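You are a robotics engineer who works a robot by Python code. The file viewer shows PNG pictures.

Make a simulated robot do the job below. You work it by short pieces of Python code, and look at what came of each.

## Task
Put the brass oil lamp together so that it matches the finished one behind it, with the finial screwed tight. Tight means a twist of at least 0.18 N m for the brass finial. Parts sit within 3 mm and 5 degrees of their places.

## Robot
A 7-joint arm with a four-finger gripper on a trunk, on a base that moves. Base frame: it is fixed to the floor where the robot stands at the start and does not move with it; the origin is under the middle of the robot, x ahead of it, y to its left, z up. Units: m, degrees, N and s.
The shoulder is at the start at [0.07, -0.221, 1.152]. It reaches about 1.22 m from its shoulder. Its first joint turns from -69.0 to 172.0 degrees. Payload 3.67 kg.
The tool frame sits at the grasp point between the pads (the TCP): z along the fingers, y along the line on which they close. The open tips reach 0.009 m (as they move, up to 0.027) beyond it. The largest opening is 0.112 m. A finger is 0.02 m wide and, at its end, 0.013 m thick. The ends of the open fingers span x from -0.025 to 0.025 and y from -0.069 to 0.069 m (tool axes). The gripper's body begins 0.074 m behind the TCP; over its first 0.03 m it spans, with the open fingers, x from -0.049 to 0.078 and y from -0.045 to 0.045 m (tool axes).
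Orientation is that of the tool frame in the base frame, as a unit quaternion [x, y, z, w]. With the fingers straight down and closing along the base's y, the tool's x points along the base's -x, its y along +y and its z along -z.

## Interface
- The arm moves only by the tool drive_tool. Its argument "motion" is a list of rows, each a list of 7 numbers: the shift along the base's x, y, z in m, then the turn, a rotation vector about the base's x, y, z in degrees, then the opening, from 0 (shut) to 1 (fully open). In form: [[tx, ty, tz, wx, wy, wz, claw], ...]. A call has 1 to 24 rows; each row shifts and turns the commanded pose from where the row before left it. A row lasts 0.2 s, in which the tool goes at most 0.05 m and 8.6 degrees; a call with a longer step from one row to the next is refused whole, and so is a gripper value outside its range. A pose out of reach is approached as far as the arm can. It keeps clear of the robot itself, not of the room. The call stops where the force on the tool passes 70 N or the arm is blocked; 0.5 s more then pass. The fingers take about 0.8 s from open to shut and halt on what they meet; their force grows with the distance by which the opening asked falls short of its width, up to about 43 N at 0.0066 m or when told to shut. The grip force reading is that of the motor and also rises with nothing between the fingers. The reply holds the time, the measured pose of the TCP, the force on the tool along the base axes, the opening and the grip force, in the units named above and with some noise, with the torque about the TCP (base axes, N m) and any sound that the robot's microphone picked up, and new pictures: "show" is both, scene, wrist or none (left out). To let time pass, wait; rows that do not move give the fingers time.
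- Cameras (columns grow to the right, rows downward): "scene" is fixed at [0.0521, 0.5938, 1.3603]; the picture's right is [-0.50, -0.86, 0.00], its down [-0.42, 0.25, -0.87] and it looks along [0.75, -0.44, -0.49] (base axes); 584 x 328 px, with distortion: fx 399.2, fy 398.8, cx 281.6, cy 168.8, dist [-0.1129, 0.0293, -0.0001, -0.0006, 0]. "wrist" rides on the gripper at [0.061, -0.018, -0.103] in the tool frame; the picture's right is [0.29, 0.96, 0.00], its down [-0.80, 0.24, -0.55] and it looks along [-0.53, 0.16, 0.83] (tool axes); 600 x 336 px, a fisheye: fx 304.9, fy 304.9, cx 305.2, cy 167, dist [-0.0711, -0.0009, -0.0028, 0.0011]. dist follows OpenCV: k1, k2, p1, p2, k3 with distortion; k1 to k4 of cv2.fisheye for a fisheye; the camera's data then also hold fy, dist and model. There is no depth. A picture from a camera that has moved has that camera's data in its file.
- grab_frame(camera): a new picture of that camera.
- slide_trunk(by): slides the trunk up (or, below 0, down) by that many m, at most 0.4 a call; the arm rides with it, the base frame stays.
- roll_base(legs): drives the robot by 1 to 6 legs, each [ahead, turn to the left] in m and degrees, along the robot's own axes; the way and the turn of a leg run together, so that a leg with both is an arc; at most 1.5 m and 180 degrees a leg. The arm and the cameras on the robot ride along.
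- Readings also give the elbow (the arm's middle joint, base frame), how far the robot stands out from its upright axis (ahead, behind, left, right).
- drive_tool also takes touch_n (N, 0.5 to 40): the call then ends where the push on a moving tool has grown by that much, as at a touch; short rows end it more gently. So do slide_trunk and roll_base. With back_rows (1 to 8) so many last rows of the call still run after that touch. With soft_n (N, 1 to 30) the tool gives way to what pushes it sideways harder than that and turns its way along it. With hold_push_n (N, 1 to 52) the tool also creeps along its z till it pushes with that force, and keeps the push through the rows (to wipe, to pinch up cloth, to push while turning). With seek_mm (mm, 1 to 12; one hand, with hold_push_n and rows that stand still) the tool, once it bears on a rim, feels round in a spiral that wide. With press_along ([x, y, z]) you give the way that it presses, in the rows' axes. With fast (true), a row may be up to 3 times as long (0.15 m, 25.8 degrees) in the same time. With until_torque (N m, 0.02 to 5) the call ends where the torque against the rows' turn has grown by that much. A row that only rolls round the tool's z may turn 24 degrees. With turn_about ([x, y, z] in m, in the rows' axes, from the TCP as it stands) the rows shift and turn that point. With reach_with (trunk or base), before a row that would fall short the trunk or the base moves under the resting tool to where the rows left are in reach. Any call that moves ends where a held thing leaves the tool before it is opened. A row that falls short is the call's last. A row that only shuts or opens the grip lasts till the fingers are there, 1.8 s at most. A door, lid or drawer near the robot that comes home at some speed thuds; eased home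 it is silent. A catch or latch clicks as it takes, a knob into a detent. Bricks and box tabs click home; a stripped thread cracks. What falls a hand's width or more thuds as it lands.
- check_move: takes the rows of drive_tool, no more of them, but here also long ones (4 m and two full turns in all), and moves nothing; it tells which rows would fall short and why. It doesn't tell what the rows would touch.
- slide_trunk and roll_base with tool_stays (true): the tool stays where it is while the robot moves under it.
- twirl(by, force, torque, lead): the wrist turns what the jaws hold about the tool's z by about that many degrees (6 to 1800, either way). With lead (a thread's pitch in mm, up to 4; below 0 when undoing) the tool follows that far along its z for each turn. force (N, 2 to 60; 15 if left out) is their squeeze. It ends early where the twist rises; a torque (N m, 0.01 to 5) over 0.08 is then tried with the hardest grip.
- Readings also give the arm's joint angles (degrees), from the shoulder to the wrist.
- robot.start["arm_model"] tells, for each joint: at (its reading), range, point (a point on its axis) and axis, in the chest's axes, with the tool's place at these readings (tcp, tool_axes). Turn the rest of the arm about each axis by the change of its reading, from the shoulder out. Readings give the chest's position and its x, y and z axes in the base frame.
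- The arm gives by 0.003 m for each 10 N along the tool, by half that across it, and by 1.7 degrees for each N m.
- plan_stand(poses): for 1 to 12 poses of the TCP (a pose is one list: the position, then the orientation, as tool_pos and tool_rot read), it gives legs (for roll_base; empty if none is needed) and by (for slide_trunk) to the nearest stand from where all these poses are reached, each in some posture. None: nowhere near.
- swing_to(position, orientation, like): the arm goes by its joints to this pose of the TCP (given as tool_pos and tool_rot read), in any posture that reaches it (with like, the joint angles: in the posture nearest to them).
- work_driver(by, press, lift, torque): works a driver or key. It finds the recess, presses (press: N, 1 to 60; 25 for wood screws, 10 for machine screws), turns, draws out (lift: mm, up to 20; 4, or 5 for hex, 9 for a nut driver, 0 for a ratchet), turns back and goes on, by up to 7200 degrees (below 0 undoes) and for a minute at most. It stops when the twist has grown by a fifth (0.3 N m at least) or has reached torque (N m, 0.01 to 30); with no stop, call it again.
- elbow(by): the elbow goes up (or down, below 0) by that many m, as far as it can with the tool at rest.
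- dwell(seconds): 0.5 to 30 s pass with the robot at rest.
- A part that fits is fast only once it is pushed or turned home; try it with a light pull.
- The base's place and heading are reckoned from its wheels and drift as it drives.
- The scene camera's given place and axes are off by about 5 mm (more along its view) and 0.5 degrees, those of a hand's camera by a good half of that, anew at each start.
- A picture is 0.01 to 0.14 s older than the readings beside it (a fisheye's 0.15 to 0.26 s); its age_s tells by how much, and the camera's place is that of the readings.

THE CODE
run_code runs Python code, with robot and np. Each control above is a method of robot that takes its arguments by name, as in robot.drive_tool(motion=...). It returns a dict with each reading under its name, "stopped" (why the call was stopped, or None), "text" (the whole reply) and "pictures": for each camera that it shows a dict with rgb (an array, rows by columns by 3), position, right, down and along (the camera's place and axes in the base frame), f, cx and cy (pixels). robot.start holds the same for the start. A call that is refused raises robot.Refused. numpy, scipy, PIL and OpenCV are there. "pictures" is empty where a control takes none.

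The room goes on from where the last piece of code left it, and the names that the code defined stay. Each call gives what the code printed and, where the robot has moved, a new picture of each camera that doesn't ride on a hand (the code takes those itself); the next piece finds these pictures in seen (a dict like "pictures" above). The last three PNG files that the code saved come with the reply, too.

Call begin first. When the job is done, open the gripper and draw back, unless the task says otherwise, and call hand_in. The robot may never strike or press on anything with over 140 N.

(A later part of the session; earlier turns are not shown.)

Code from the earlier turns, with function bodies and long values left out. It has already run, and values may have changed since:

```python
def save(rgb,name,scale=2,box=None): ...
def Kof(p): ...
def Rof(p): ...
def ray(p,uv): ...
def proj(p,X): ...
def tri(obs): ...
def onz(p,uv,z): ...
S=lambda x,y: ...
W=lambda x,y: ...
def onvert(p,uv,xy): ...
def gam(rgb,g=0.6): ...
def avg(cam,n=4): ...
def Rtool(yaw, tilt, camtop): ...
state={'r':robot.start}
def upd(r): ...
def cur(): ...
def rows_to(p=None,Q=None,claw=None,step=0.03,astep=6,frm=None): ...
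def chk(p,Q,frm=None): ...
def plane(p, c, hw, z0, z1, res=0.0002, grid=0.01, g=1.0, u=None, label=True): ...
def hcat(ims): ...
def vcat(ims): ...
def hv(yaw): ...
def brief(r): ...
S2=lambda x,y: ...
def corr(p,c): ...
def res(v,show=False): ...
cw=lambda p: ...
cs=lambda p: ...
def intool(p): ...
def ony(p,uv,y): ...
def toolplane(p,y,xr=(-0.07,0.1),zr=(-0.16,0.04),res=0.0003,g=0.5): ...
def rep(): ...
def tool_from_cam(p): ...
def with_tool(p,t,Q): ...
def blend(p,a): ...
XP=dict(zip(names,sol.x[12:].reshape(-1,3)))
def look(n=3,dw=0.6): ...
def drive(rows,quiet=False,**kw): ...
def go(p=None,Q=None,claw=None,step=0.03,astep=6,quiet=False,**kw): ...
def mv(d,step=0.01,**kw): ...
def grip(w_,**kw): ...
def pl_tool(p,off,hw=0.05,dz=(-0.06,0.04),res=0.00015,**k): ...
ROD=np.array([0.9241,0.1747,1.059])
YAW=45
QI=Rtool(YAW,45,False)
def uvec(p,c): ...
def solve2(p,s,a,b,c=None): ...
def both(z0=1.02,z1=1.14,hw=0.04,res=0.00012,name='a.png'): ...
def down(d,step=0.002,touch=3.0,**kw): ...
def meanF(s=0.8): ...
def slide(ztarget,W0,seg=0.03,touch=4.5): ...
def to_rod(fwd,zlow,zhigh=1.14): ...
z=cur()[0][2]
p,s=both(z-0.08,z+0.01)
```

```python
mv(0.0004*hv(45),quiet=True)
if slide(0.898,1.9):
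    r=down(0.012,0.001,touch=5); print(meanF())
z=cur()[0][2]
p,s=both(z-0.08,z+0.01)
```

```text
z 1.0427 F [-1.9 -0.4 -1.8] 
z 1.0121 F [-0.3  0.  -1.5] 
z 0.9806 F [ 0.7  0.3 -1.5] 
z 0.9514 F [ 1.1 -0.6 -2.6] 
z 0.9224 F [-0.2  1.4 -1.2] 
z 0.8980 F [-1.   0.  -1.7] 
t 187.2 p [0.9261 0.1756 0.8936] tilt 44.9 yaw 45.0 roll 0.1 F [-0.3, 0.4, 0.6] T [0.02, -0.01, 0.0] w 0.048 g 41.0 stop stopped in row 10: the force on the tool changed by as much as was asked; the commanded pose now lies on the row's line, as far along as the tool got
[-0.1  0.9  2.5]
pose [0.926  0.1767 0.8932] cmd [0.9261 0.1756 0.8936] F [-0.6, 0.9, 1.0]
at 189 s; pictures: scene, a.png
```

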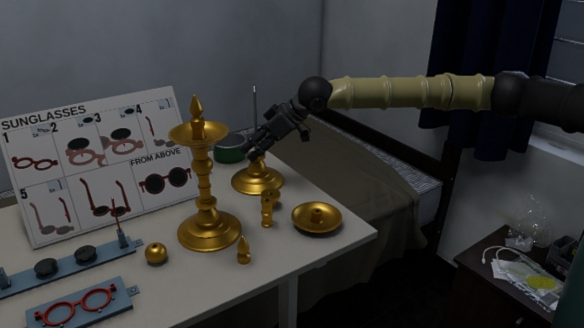

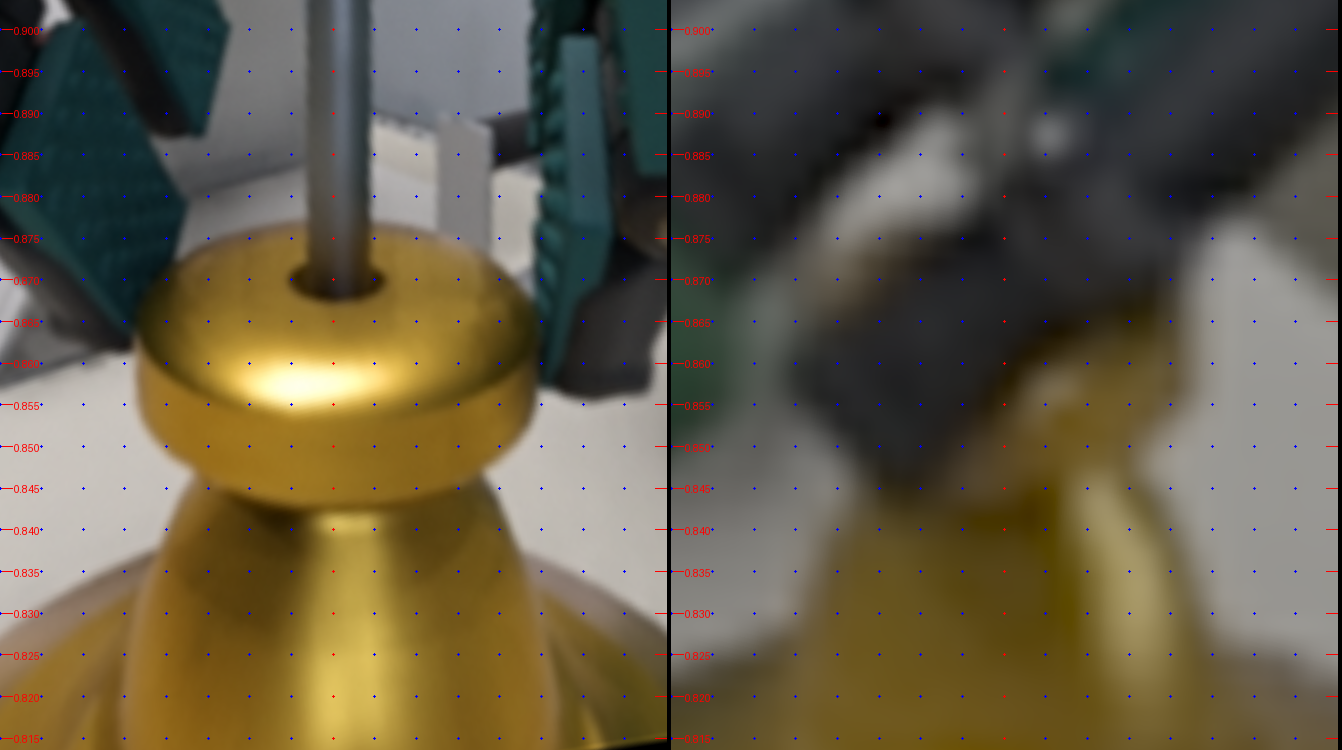

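```python
grip(0.049); grip(0.07)
mv(-0.075*hv(YAW)+[0,0,0.075],step=0.01)
p=look(); ia=plane(p,ROD,0.05,0.81,0.92,res=0.00015)
d=XP['spindle']
go([0.70,0.20,0.96],Rtool(10,45,False),step=0.025)
go([d[0]-0.04,d[1],0.90],Rtool(0,45,False),claw=0.05/0.112,step=0.02)
go([d[0]-0.02,d[1],0.86],step=0.008)
p=look(); print(p['tool'][0],state['cmd'][0])
hcat([ia,plane(p,d,0.05,0.76,0.87,res=0.00015)]).save('a.png')
```

```text
t 189.7 p [0.9264 0.1759 0.8935] tilt 44.9 yaw 44.8 roll 0.1 F [-0.1, -0.2, 0.1] T [-0.02, 0.01, 0.03] w 0.0493 g 0.1 stop None
t 190.2 p [0.9266 0.1757 0.8932] tilt 44.9 yaw 45.0 roll 0.1 F [-0.9, 0.3, 0.0] T [0.02, -0.01, 0.01] w 0.0705 g 0.0 stop None
t 193.0 p [0.8733 0.1229 0.9672] tilt 44.9 yaw 45.0 roll 0.1 F [0.0, -0.1, 0.4] T [-0.01, -0.03, 0.0] w 0.0705 g 0.1 stop None
t 196.4 p [0.7006 0.2025 0.9563] tilt 45.1 yaw 10.0 roll -0.1 F [0.0, 0.5, 0.1] T [-0.02, 0.0, -0.02] w 0.0705 g 0.0 stop None
t 197.6 p [0.6947 0.2467 0.8991] tilt 44.8 yaw 0.1 roll 0.1 F [0.4, -0.6, 0.6] T [0.02, 0.01, 0.01] w 0.0505 g 0.1 stop None
t 199.5 p [0.7148 0.2459 0.8594] tilt 44.8 yaw 0.3 roll 0.0 F [-0.1, 0.1, 0.4] T [-0.01, 0.01, 0.01] w 0.0505 g 0.2 stop None
[0.7148 0.2464 0.8589] [0.7144 0.2451 0.86  ]
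at 200 s; pictures: scene, a.png
```

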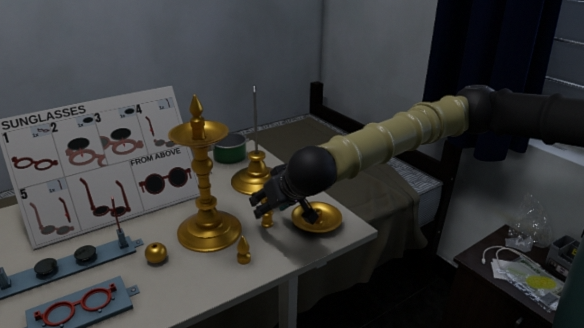

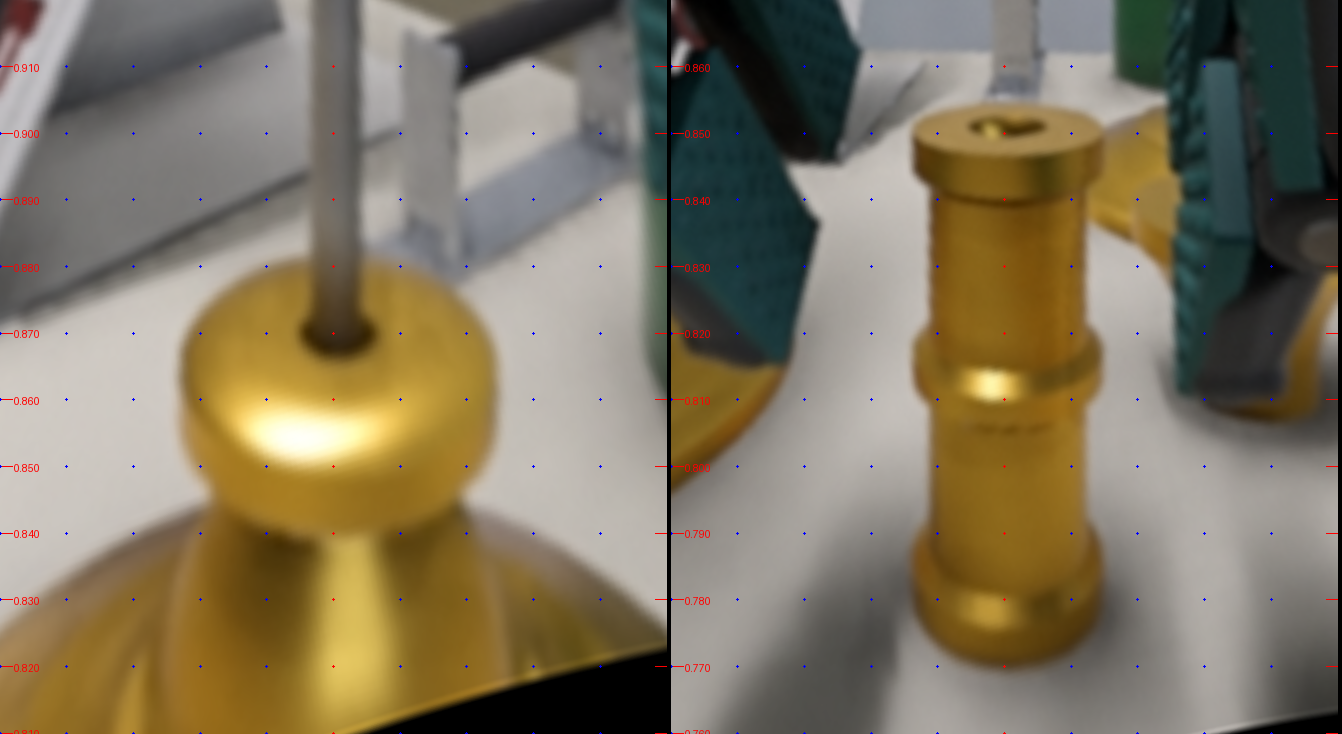

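```python
mv([0.0195,-0.0015,-0.027],step=0.005)
p=look(); print(p['tool'][0]); i0=pl_tool(p,[0,0],hw=0.035,dz=(-0.07,0.03))
grip(0.034); grip(0.027); grip(0.0)
p1=look(); brief(state['r']); print(p1['tool'][0])
mv([0,0,0.03],step=0.005)
print(meanF(1))
p2=look()
hcat([i0,pl_tool(p1,[0,0],hw=0.035,dz=(-0.07,0.03)),pl_tool(p2,[0,0],hw=0.035,dz=(-0.07,0.03))]).save('a.png')
```

```text
t 202.0 p [0.7337 0.244  0.8305] tilt 44.8 yaw 0.3 roll 0.1 F [0.3, -0.1, 0.9] T [0.0, 0.01, 0.03] w 0.0505 g 0.1 stop None
[0.734  0.244  0.8301]
t 203.1 p [0.7344 0.2452 0.8305] tilt 45.2 yaw 0.2 roll -0.1 F [0.4, 0.5, 0.3] T [-0.01, 0.01, -0.01] w 0.0345 g 0.1 stop None
t 203.7 p [0.7345 0.2451 0.8303] tilt 45.2 yaw 0.2 roll -0.1 F [-0.2, 0.3, 0.2] T [0.01, -0.01, 0.0] w 0.0271 g 0.0 stop None
t 204.3 p [0.7347 0.245  0.8308] tilt 45.2 yaw 0.2 roll -0.1 F [-0.5, 0.9, -0.4] T [-0.03, 0.02, -0.01] w 0.027 g 43.2 stop None
t 204.9 p [0.7347 0.245  0.8308] tilt 45.2 yaw 0.2 roll -0.1 F [-0.7, 0.0, -0.5] T [0.01, 0.0, 0.04] w 0.027 g 42.3 stop None
[0.7346 0.2446 0.8308]
t 206.6 p [0.7334 0.2456 0.8618] tilt 45.2 yaw 0.2 roll -0.1 F [-0.1, -0.2, -2.1] T [-0.03, 0.0, 0.0] w 0.027 g 42.2 stop None
[ 0.6  0.2 -3.5]
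at 208 s; pictures: scene, a.png
```

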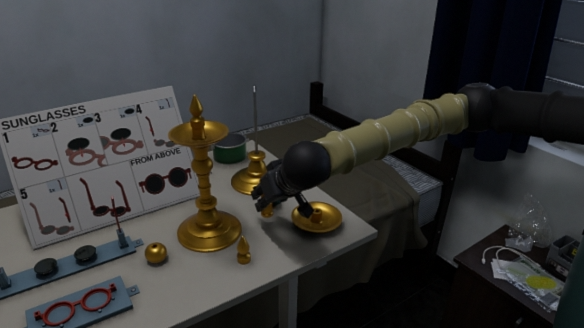

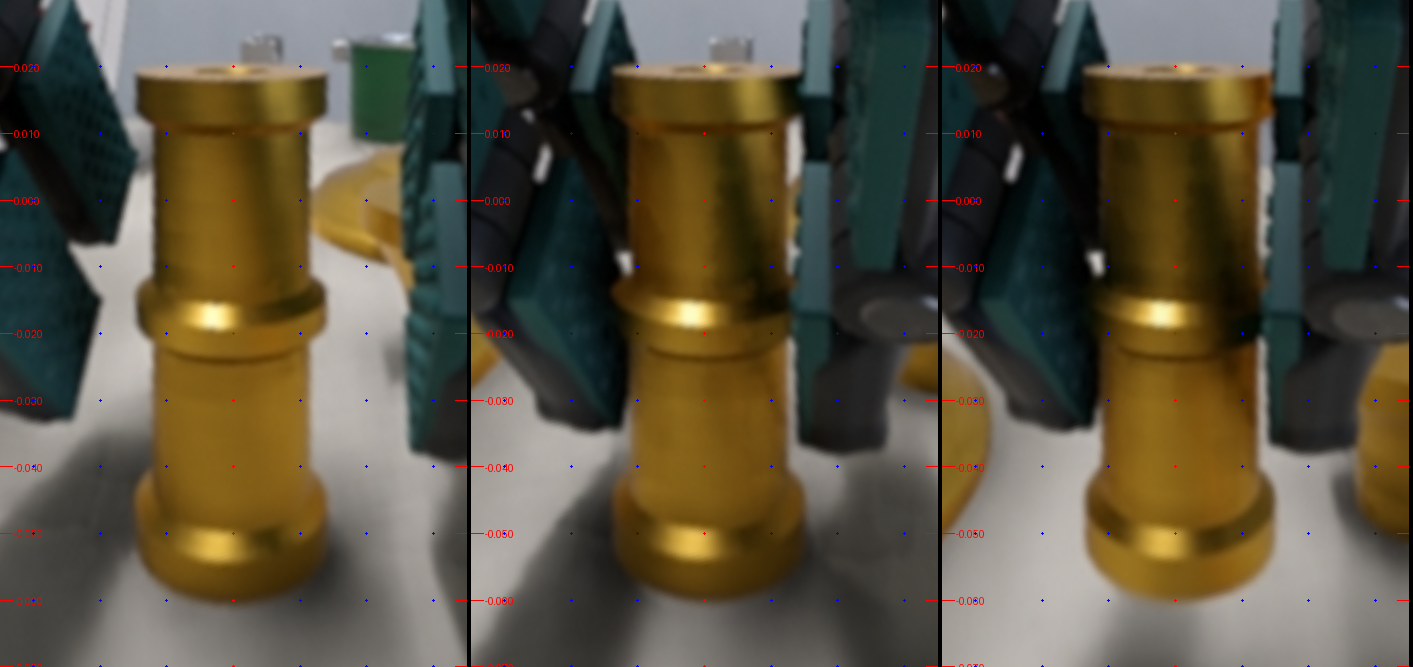

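```python
go([0.72,0.22,0.95],Rtool(5,45,False),step=0.02)
go([0.72,0.15,1.08],Rtool(20,45,False),step=0.025)
to_rod(0.0008,1.119,1.15)
p,s=both(1.03,1.145)
```

```text
t 209.7 p [0.7192 0.2218 0.947 ] tilt 45.0 yaw 5.0 roll 0.0 F [-0.1, -0.2, -2.2] T [0.0, 0.0, -0.01] w 0.027 g 42.4 stop None
t 211.3 p [0.7207 0.1516 1.0775] tilt 45.2 yaw 20.1 roll 0.0 F [-0.8, 0.1, -2.8] T [0.0, 0.02, 0.01] w 0.027 g 42.7 stop None
t 216.5 p [0.926  0.1753 1.1161] tilt 45.1 yaw 44.9 roll -0.0 F [0.0, -0.1, -2.4] T [0.0, 0.0, -0.01] w 0.027 g 43.0 stop None
pose [0.9247 0.176  1.1162] cmd [0.9249 0.1741 1.119 ] F [-0.2, 0.1, -1.7]
at 217 s; pictures: scene, a.png
```

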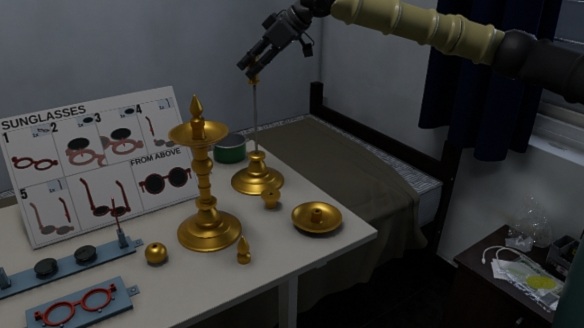

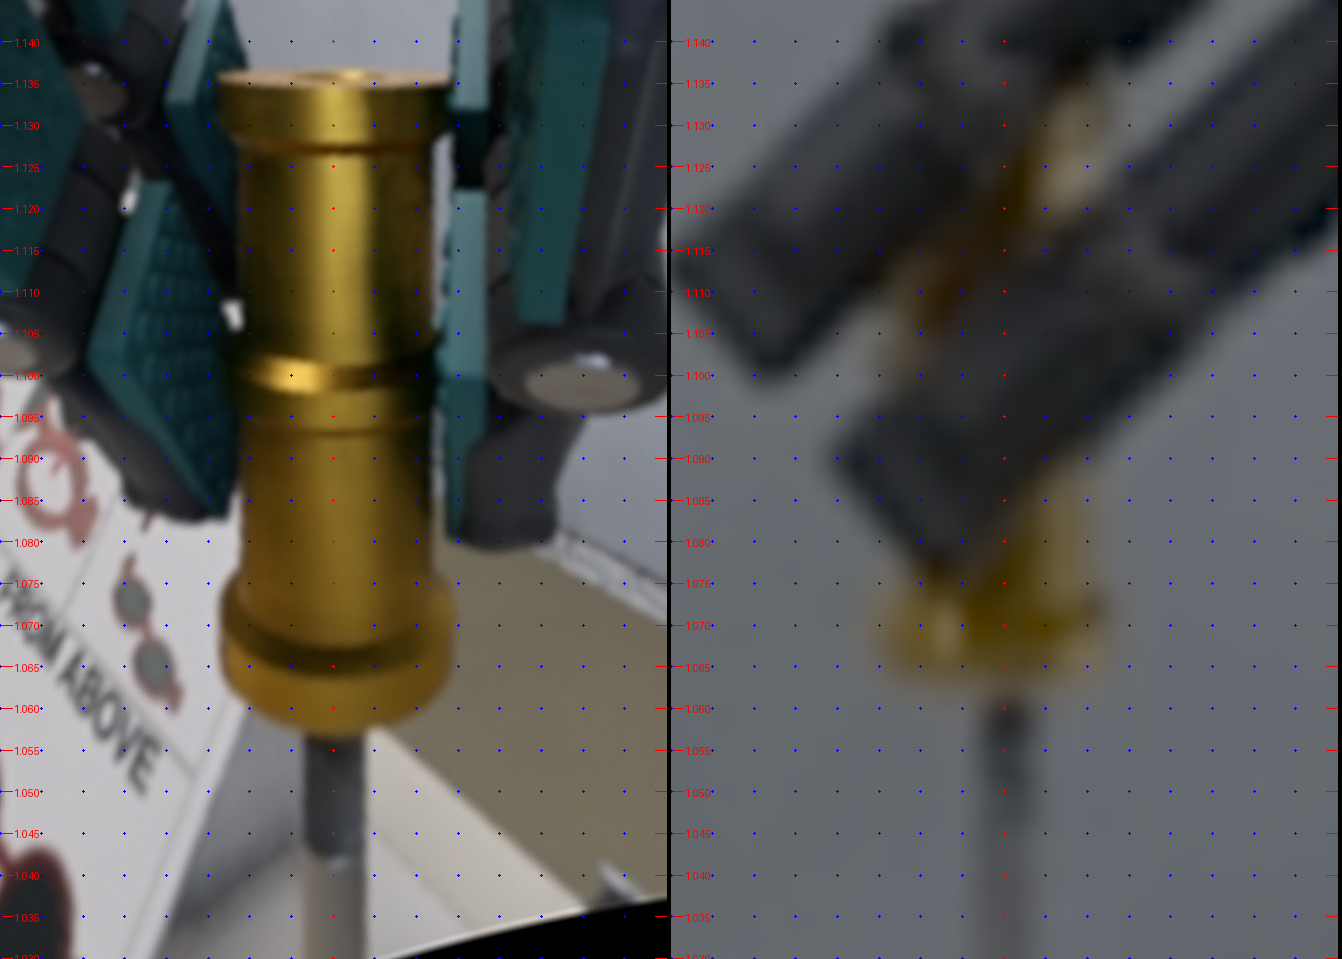

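```python
mv(solve2(p,s,-0.0003,0.0015),quiet=True)
p,s=both(1.03,1.10)
```

```text
pose [0.9232 0.175  1.1155] cmd [0.9237 0.173  1.119 ] F [-0.1, -0.2, -2.1]
at 218 s; pictures: scene, a.png
```

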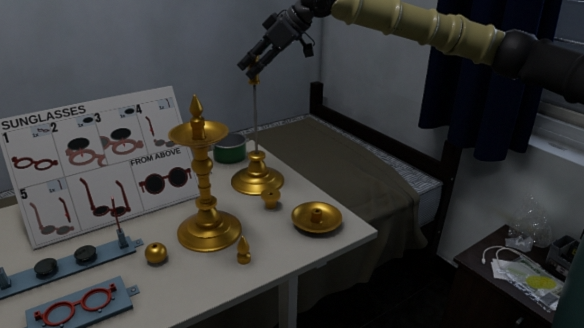

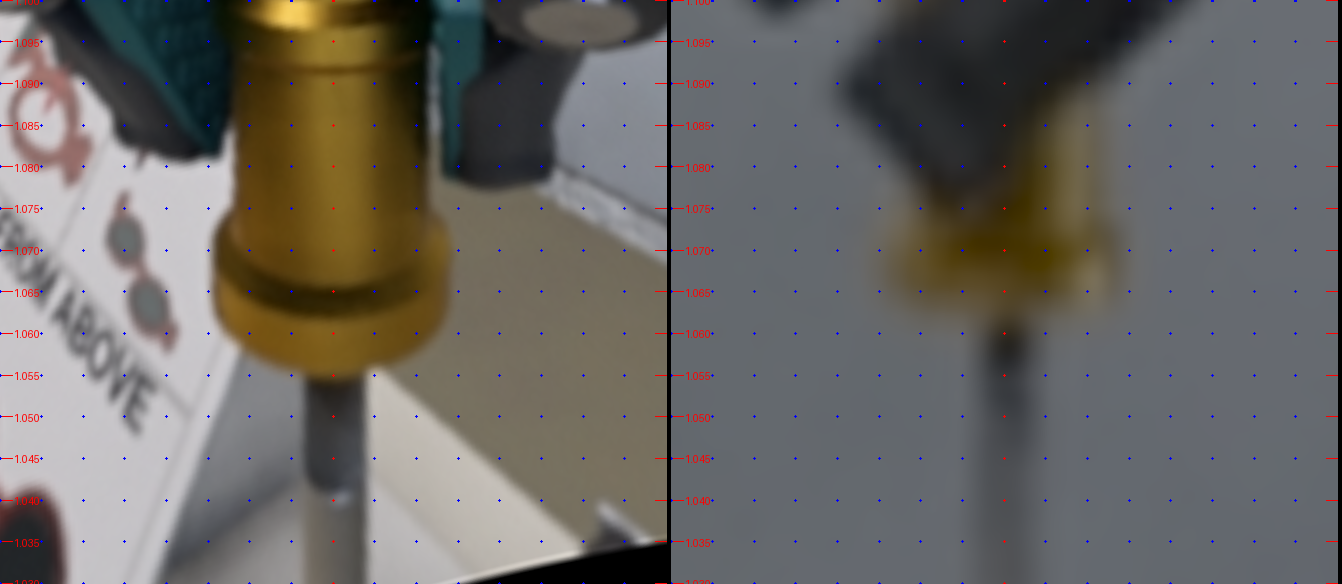

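```python
mv(solve2(p,s,0.0003,0.0),quiet=True)
r=down(0.024,0.0015,touch=3.5)
if not r['stopped'] and slide(0.930,2.4,seg=0.025):
    r=down(0.018,0.001,touch=5); print(meanF())
z=cur()[0][2]
p,s=both(z-0.085,z+0.035)
```

```text
t 222.1 p [0.9237 0.1737 1.0921] tilt 45.1 yaw 45.0 roll -0.1 F [1.2, 1.5, 0.0] T [0.04, -0.11, -0.02] w 0.027 g 42.3 stop None
z 1.0675 F [ 0.1 -0.3 -1.9] 
z 1.0411 F [ 1.  -1.5 -2.6] 
z 1.0241 F [ 1.  -0.3 -3.2] stop
z 0.9991 F [ 0.2  0.9 -2.3] 
z 0.9733 F [ 0.4  0.  -2.7] 
z 0.9484 F [-0.5 -0.5 -2.4] 
z 0.9304 F [-0.8 -0.3 -2.2] 
t 246.9 p [0.9245 0.174  0.9201] tilt 44.9 yaw 45.2 roll -0.1 F [-0.4, 0.3, -2.0] T [-0.01, 0.03, 0.0] w 0.027 g 42.8 stop stopped in row 14: the force on the tool changed by as much as was asked; the commanded pose now lies on the row's line, as far along as the tool got
[-0.1 -0.3 -2.4]
pose [0.9247 0.1747 0.9197] cmd [0.9245 0.174  0.9201] F [0.0, -0.4, -3.0]
at 248 s; pictures: scene, a.png
```

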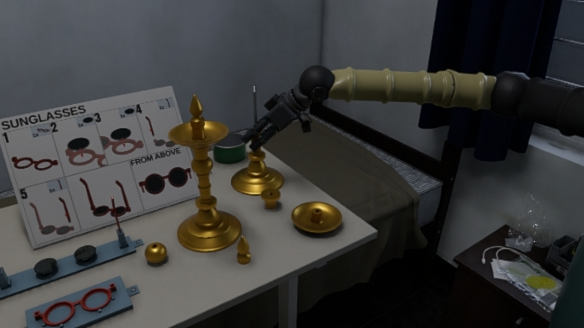

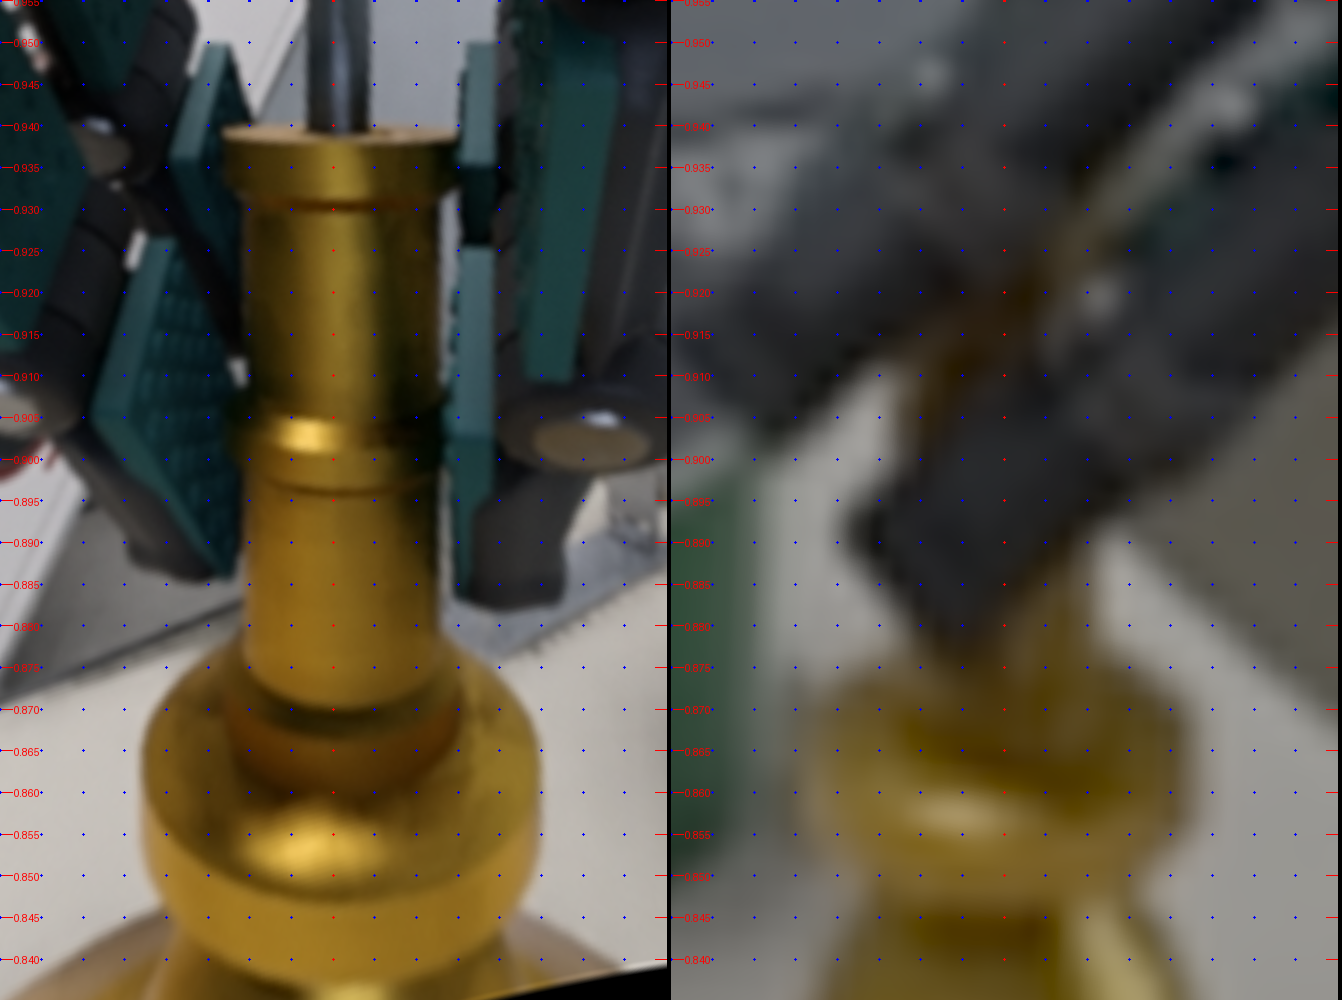

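```python
mv([0,0,-0.0004],quiet=True); print(meanF())
grip(0.029); grip(0.06)
mv(-0.075*hv(YAW)+[0,0,0.06],step=0.01)
p=look(); ia=plane(p,ROD,0.05,0.84,0.96,res=0.00015)
d=XP['ball']
go([0.62,0.20,0.96],Rtool(5,45,False),step=0.025)
go([0.61,0.50,0.93],Rtool(0,45,False),step=0.025)
print(chk([d[0],d[1],0.818],Rtool(0,45,False)))
go([d[0]-0.03,d[1],0.865],step=0.012); print(state['r']['elbow'])
p=look(); print(p['tool'][0],state['cmd'][0])
hcat([ia,plane(p,d,0.05,0.75,0.87,res=0.00015)]).save('a.png'); save(p['rgb'],'b.png',2)
```

```text
[ 1.6 -0.4  0.6]
t 250.2 p [0.9233 0.1734 0.9186] tilt 45.0 yaw 45.0 roll -0.2 F [-0.3, 0.1, -0.9] T [-0.02, 0.02, -0.03] w 0.0294 g 0.0 stop None
t 251.0 p [0.9229 0.1734 0.919 ] tilt 45.0 yaw 45.0 roll -0.2 F [0.7, 0.0, -0.3] T [-0.01, 0.01, 0.02] w 0.0601 g 0.0 stop None
t 253.4 p [0.8693 0.1184 0.9779] tilt 45.0 yaw 45.0 roll -0.2 F [0.3, -0.3, 1.3] T [0.0, 0.01, -0.01] w 0.0601 g 0.0 stop None
t 256.7 p [0.6185 0.1993 0.9588] tilt 45.4 yaw 5.0 roll 0.3 F [-0.6, 0.0, 0.0] T [0.01, 0.02, -0.01] w 0.0601 g 0.1 stop None
t 259.7 p [0.6089 0.4945 0.9293] tilt 44.9 yaw -0.1 roll 0.0 F [-1.5, -1.2, 1.0] T [0.01, -0.01, 0.0] w 0.0601 g 0.1 stop None
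would fall short: row 1 (row 1: joint 2 at its end (1 is at the shoulder); short by 0.066 m and 0.0 degrees; no clear posture reaches the last pose from here; it does with the tool turned by [7.0, 11.0, 8.0] degrees about the base axes; with reach_with the robot looks for a place from which the rows are in reach)
t 261.8 p [0.6887 0.5008 0.8808] tilt 45.2 yaw 0.1 roll 0.1 F [0.0, -0.9, 0.6] T [0.01, 0.02, -0.01] w 0.0601 g 0.0 stop None
[0.5241, 0.017, 1.0467]
[0.6883 0.5004 0.8815] [0.7149 0.5085 0.865 ]
at 262 s; pictures: scene, a.png, b.png
```

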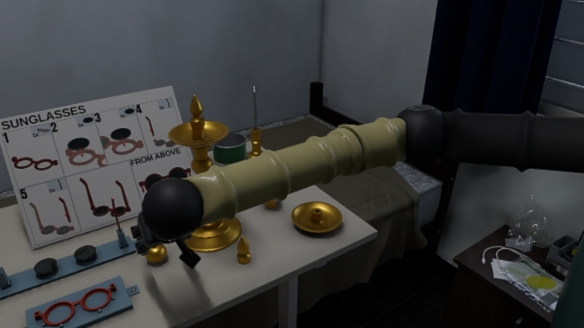

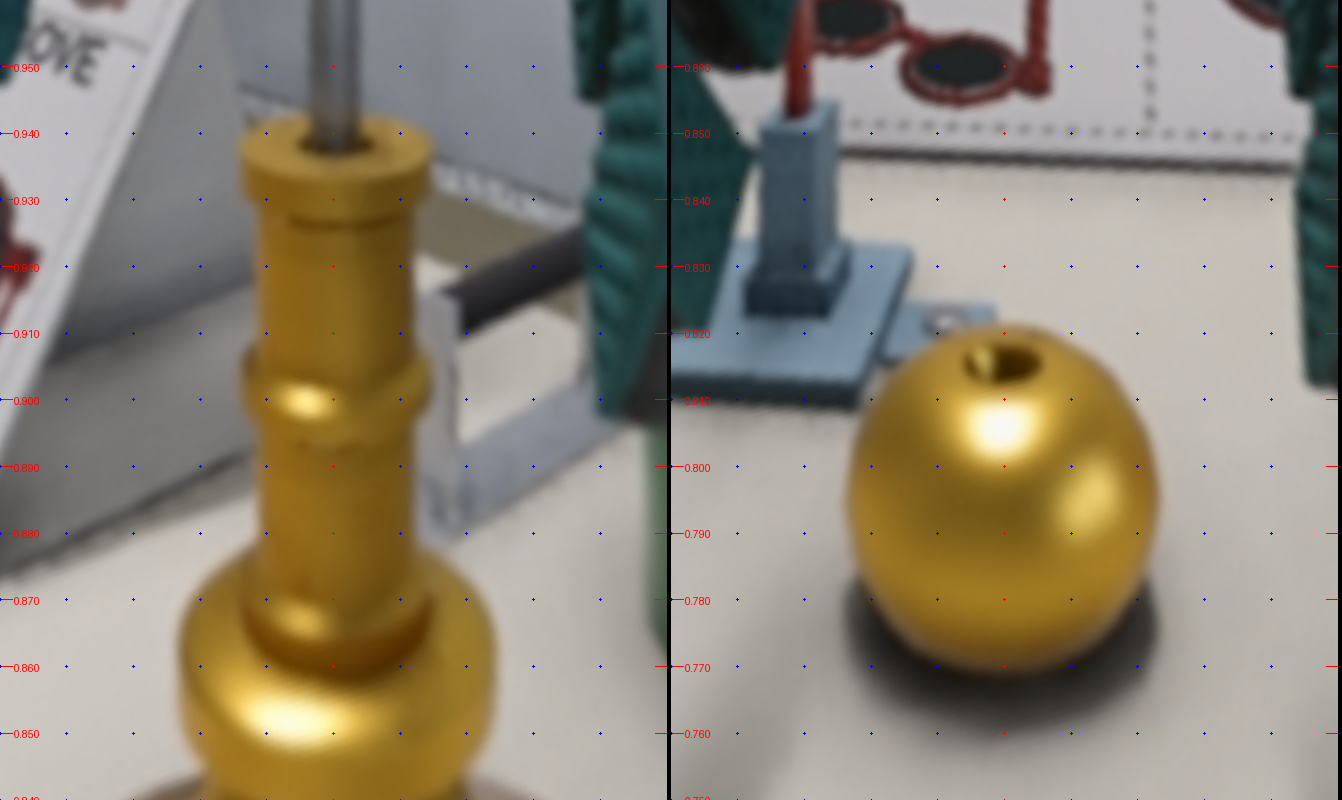

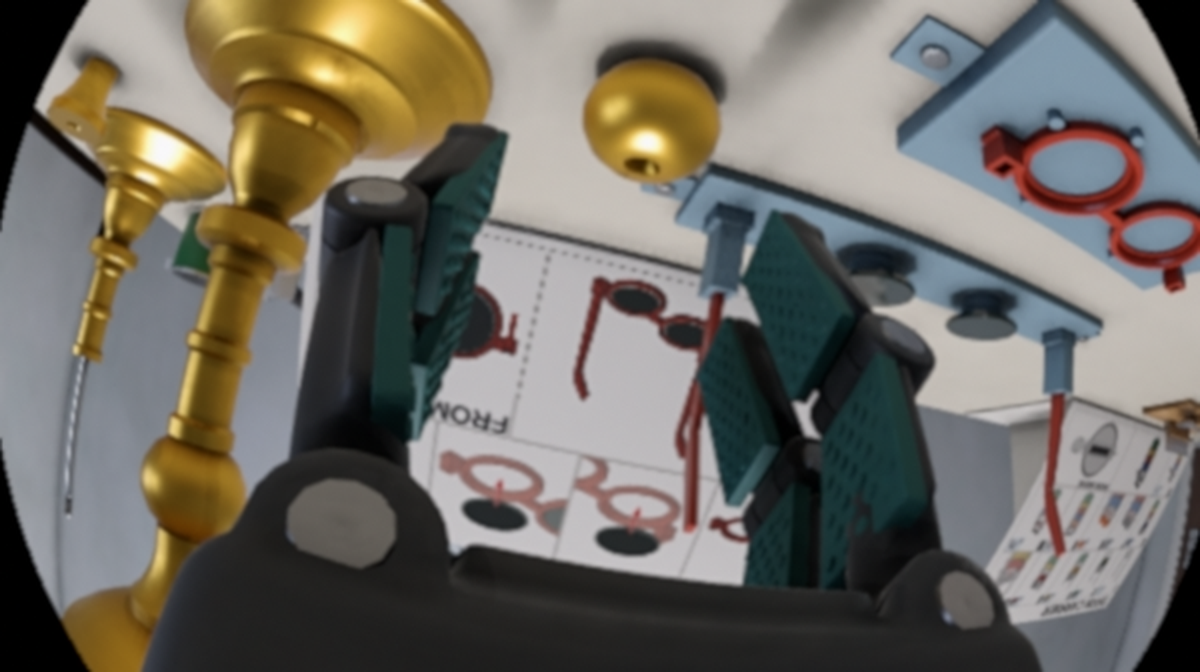

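```python
print(state['r']['text'])
print(robot.check_move(motion=[[0,0,0,0,0,0,state['claw']]])['text'])
for yaw in (10,20,30,40):
    q=Rtool(yaw,45,False)
    print(yaw,chk([d[0],d[1],0.818],q)); print(robot.plan_stand(poses=[[d[0],d[1],0.815]+q.as_quat().tolist(),[d[0],d[1],0.87]+q.as_quat().tolist()])['text'])
```

```text
time_s: 262.4
tool_pos: [0.689, 0.5005, 0.8808]
tool_rot: [0.0, 0.923, 0.002, 0.384]
ft_force: [0.2, 0.0, -0.6]
mean force: [-0.24, 0.1, -0.04]
wrist_torque: [-0.01, 0.02, 0.01]
gripper_width: 0.0601
grip_force: 0.1
joint angles: [79.1, -23.5, 89.0, 69.9, 34.3, 92.1, -87.3]
elbow: [0.5241, 0.017, 1.0467]
trunk travel left (down, up): [-0.58, 0.26]
robot x, y, heading: [-0.0004, 0.0007, 0.0]
stands out: [0.723, 0.28, 0.552, 0.31]
chest position: [0.0002, -0.0005, 1.1351]
chest axes: [[1.0, 0.0, -0.0002], [0.0, 1.0, -0.0001], [0.0002, 0.0001, 1.0]]
every row is in reach
10 every row is in reach
legs: [[0.0, 45.0], [0.1061, 0.0], [0.0, -45.0]]
by: 0.0
20 every row is in reach
legs: [[0.0, 45.0], [0.1061, 0.0], [0.0, -45.0]]
by: 0.0
30 every row is in reach
legs: [[0.0, -90.0], [-0.075, 0.0], [0.0, 90.0]]
by: 0.0
40 every row is in reach
legs: [[0.0, -90.0], [-0.075, 0.0], [0.0, 90.0]]
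by: 0.0
at 262 s; pictures: scene
```

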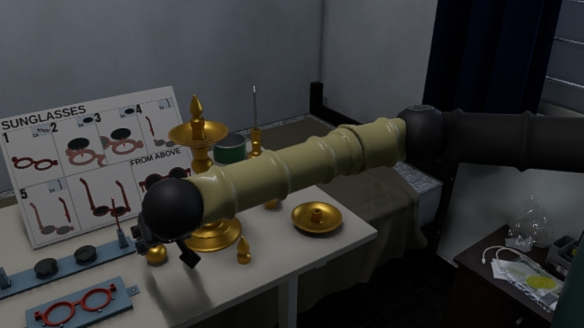

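```python
state['cmd']=state['look']['tool']
def chk(p,Q,frm=None):
    rows=rows_to(p,Q,step=0.03,astep=8,frm=state['cmd'] if frm is None else frm)
    if len(rows)>24: rows=rows_to(p,Q,step=0.1,astep=20,frm=state['cmd'] if frm is None else frm)
    return robot.check_move(motion=rows)['text']
for tilt in (45,50):
  for yaw in (10,20,30,40):
    print(tilt,yaw,chk([d[0],d[1],0.816],Rtool(yaw,tilt,False))[:330])
```

```text
45 10 every row is in reach
45 20 every row is in reach
45 30 every row is in reach
45 40 every row is in reach
50 10 every row is in reach
50 20 every row is in reach
50 30 every row is in reach
50 40 every row is in reach
at 262 s; pictures: scene
```

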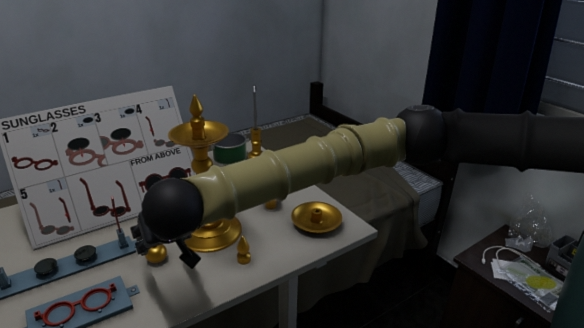

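```python
Q=Rtool(20,45,False)
go(np.r_[d[:2],0.875]-0.035*hv(20),Q,step=0.01,astep=3)
go(np.r_[d[:2],0.85],Q,step=0.006); print(state['r']['joint angles'],state['r']['elbow'])
p=look(); print(p['tool'][0],state['cmd'][0])
hcat([plane(p,d,0.06,0.75,0.87,res=0.00015)]).save('a.png')
```

```text
t 264.3 p [0.7119 0.4959 0.8742] tilt 45.0 yaw 19.6 roll -0.2 F [-1.2, -0.3, 0.3] T [0.01, -0.03, 0.0] w 0.0601 g 0.1 stop None
t 266.3 p [0.7456 0.5079 0.8501] tilt 44.9 yaw 19.6 roll -0.1 F [0.2, -0.1, 0.0] T [-0.02, -0.03, 0.03] w 0.0601 g 0.1 stop None
[79.5, -18.6, 86.4, 68.5, 37.2, 72.0, -103.3] [0.5428, -0.023, 1.0461]
[0.7455 0.5078 0.85  ] [0.7449 0.5085 0.85  ]
at 267 s; pictures: scene, a.png
```

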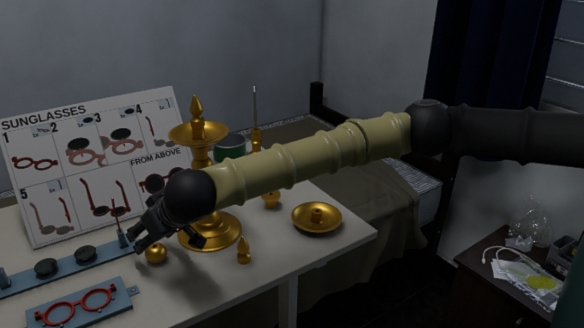

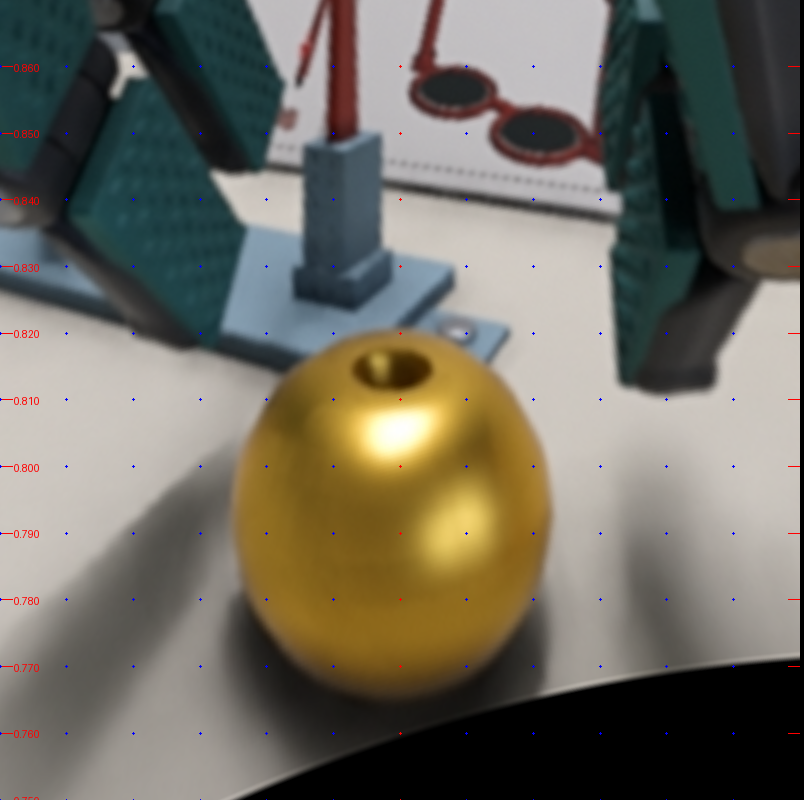

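```python
go([0.7422,0.5092,0.820],step=0.005,touch_n=5)
p=look(); print(p['tool'][0]); i0=pl_tool(p,[0,0],hw=0.035,dz=(-0.06,0.02))
grip(0.050); grip(0.044); grip(0.0)
p1=look(); brief(state['r']); print(p1['tool'][0])
mv([0,0,0.03],step=0.005)
print(meanF(1))
p2=look()
hcat([i0,pl_tool(p1,[0,0],hw=0.035,dz=(-0.06,0.02)),pl_tool(p2,[0,0],hw=0.035,dz=(-0.06,0.02))]).save('a.png')
```

```text
t 268.8 p [0.7418 0.5084 0.819 ] tilt 45.0 yaw 19.6 roll -0.2 F [-0.3, 0.2, -0.7] T [0.01, 0.0, 0.01] w 0.0601 g 0.2 stop None
[0.7421 0.5087 0.8201]
t 269.9 p [0.7429 0.5094 0.8195] tilt 44.8 yaw 19.6 roll -0.2 F [-0.2, 0.2, 0.0] T [0.01, 0.0, 0.0] w 0.05 g 0.1 stop None
t 270.5 p [0.743  0.5095 0.8194] tilt 44.8 yaw 19.6 roll -0.2 F [0.0, -0.1, 0.9] T [-0.03, -0.04, 0.01] w 0.046 g 6.8 stop None
t 271.3 p [0.7426 0.5091 0.8194] tilt 45.0 yaw 19.6 roll -0.3 F [-1.2, -0.3, 1.1] T [-0.02, 0.02, -0.04] w 0.0456 g 40.7 stop None
t 271.9 p [0.7426 0.5091 0.8194] tilt 45.0 yaw 19.6 roll -0.3 F [0.1, 0.1, -0.2] T [-0.03, 0.0, -0.01] w 0.0456 g 40.7 stop None
[0.742  0.5084 0.8198]
t 273.7 p [0.7433 0.5084 0.8505] tilt 44.9 yaw 19.6 roll -0.2 F [-0.5, 1.5, -1.3] T [-0.02, 0.04, 0.04] w 0.0456 g 40.5 stop None
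[ 0.8 -0.2 -1.6]
at 275 s; pictures: scene, a.png
```

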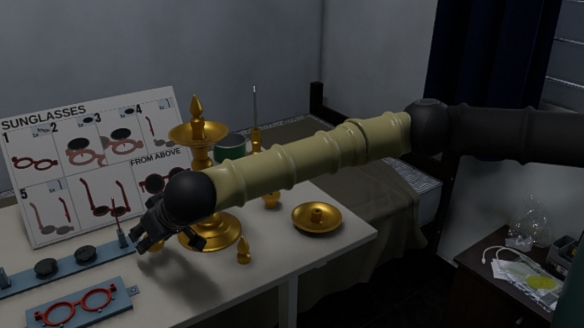

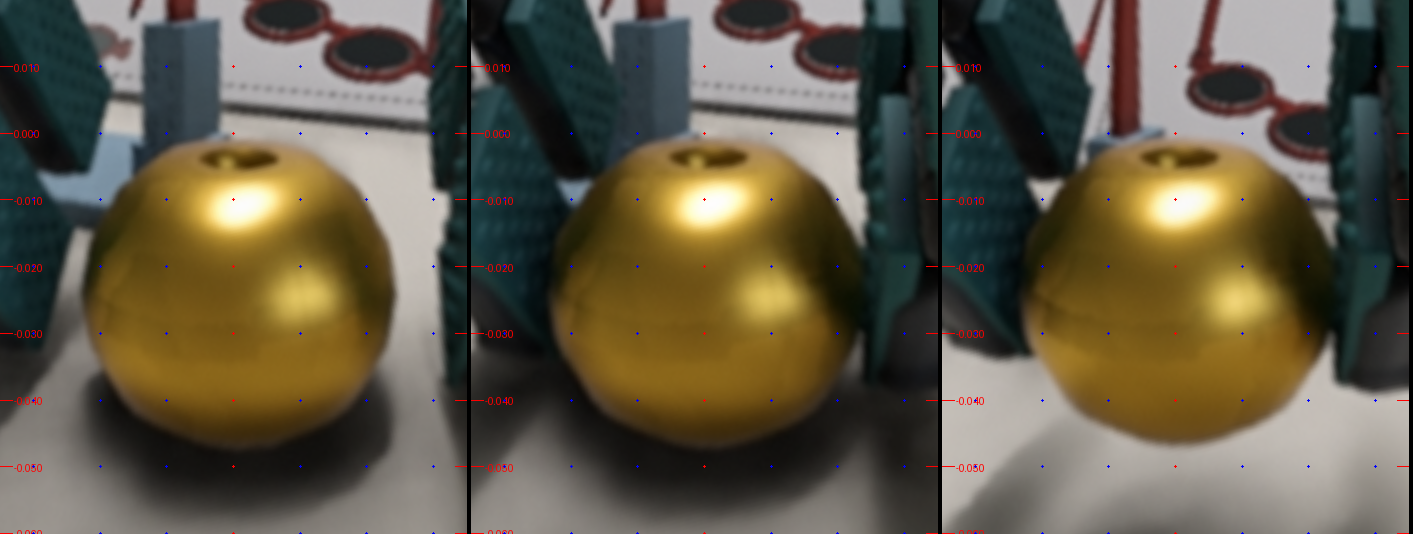

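```python
go([0.70,0.495,0.90],step=0.015)
go([0.61,0.46,0.95],Rtool(15,45,False),step=0.02)
go([0.60,0.17,1.10],Rtool(15,45,False),step=0.025)
to_rod(0.0,1.108,1.14)
p,s=both(1.03,1.12)
```

```text
t 276.7 p [0.6997 0.4944 0.9   ] tilt 45.0 yaw 19.7 roll -0.2 F [0.2, 0.1, -2.0] T [-0.01, 0.0, -0.02] w 0.0456 g 40.6 stop None
t 278.3 p [0.611  0.4589 0.9496] tilt 45.0 yaw 15.0 roll -0.0 F [-0.2, -0.1, -1.9] T [0.01, 0.02, 0.0] w 0.0456 g 40.6 stop None
t 281.5 p [0.6004 0.1709 1.0985] tilt 44.9 yaw 15.0 roll -0.1 F [0.2, -0.8, -2.3] T [-0.03, 0.02, -0.03] w 0.0456 g 40.6 stop None
t 287.3 p [0.9254 0.1723 1.106 ] tilt 44.7 yaw 44.9 roll -0.0 F [0.2, -0.1, -2.2] T [-0.01, 0.02, -0.02] w 0.0456 g 40.1 stop None
pose [0.9251 0.1732 1.1069] cmd [0.9243 0.1735 1.108 ] F [-0.3, -0.2, -2.0]
at 288 s; pictures: scene, a.png
```

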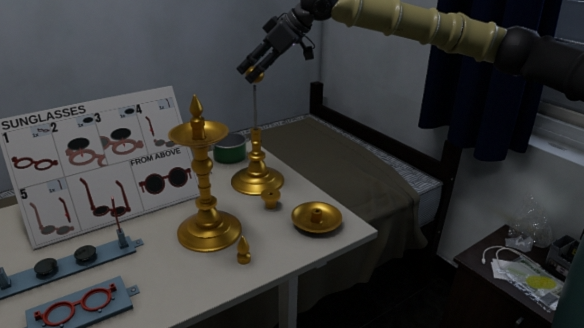

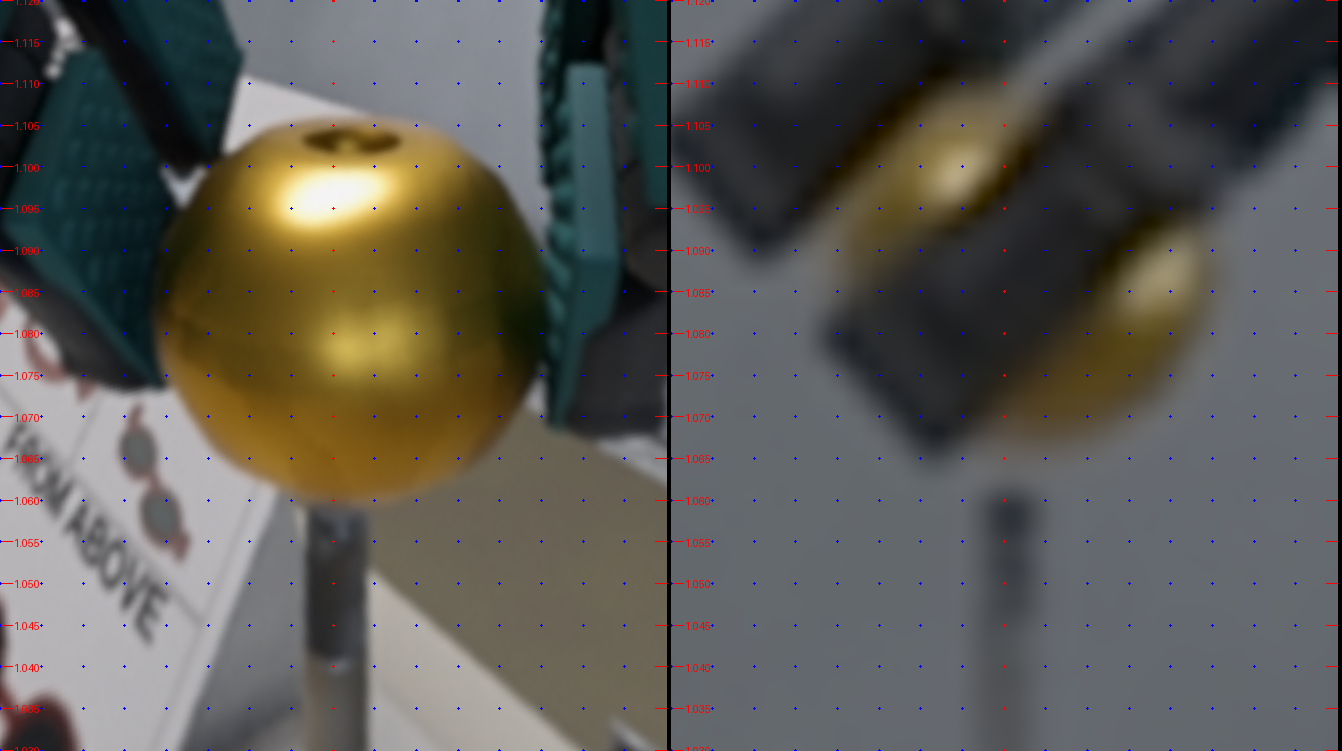

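```python
mv(solve2(p,s,-0.0016,-0.0016)+[0,0,-0.003],step=0.002,quiet=True)
p,s=both(1.03,1.11)
```

```text
pose [0.9251 0.1753 1.1046] cmd [0.9238 0.1755 1.105 ] F [0.5, 1.0, -2.6]
at 289 s; pictures: scene, a.png
```

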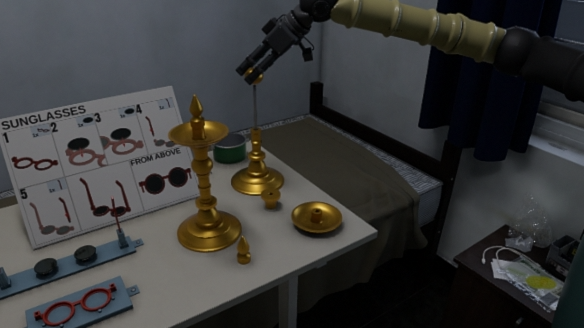

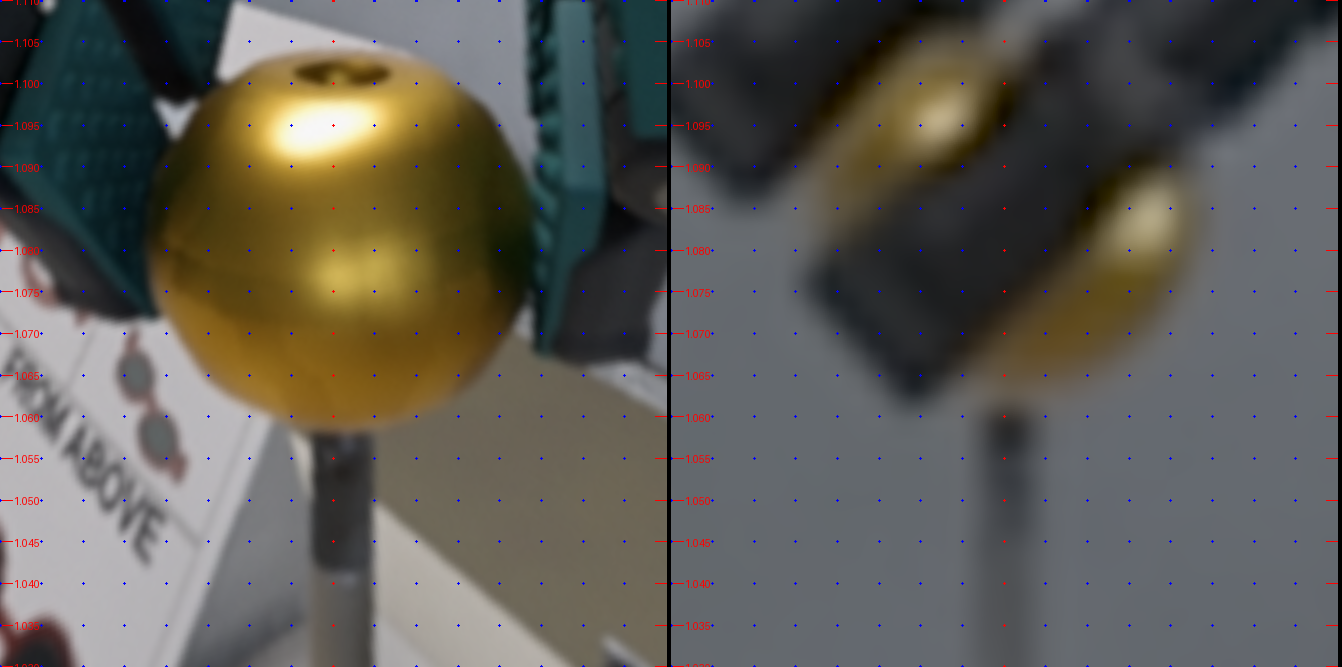

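```python
r=down(0.024,0.0015,touch=3.5)
if not r['stopped'] and slide(0.988,2.0,seg=0.025):
    r=down(0.018,0.001,touch=5); print(meanF())
z=cur()[0][2]
p,s=both(z-0.08,z+0.02)
```

```text
t 292.7 p [0.9241 0.1749 1.081 ] tilt 44.7 yaw 44.9 roll -0.0 F [0.2, 0.7, -1.3] T [-0.02, 0.0, 0.03] w 0.0456 g 40.9 stop None
z 1.0563 F [-0.2  0.1 -2.3] 
z 1.0297 F [-0.9  0.2 -1.6] 
z 1.0049 F [ 0.6  0.1 -1.7] 
z 0.9866 F [ 0.2 -0.9 -3.5] 
t 306.8 p [0.9248 0.1754 0.9788] tilt 44.7 yaw 44.9 roll -0.0 F [0.0, -0.9, -2.0] T [0.01, 0.03, 0.01] w 0.0456 g 41.1 stop stopped in row 12: the force on the tool changed by as much as was asked; the commanded pose now lies on the row's line, as far along as the tool got
[ 0.6 -1.  -2.2]
pose [0.9236 0.1755 0.9787] cmd [0.9248 0.1754 0.9788] F [-0.1, -0.8, -1.0]
at 308 s; pictures: scene, a.png
```

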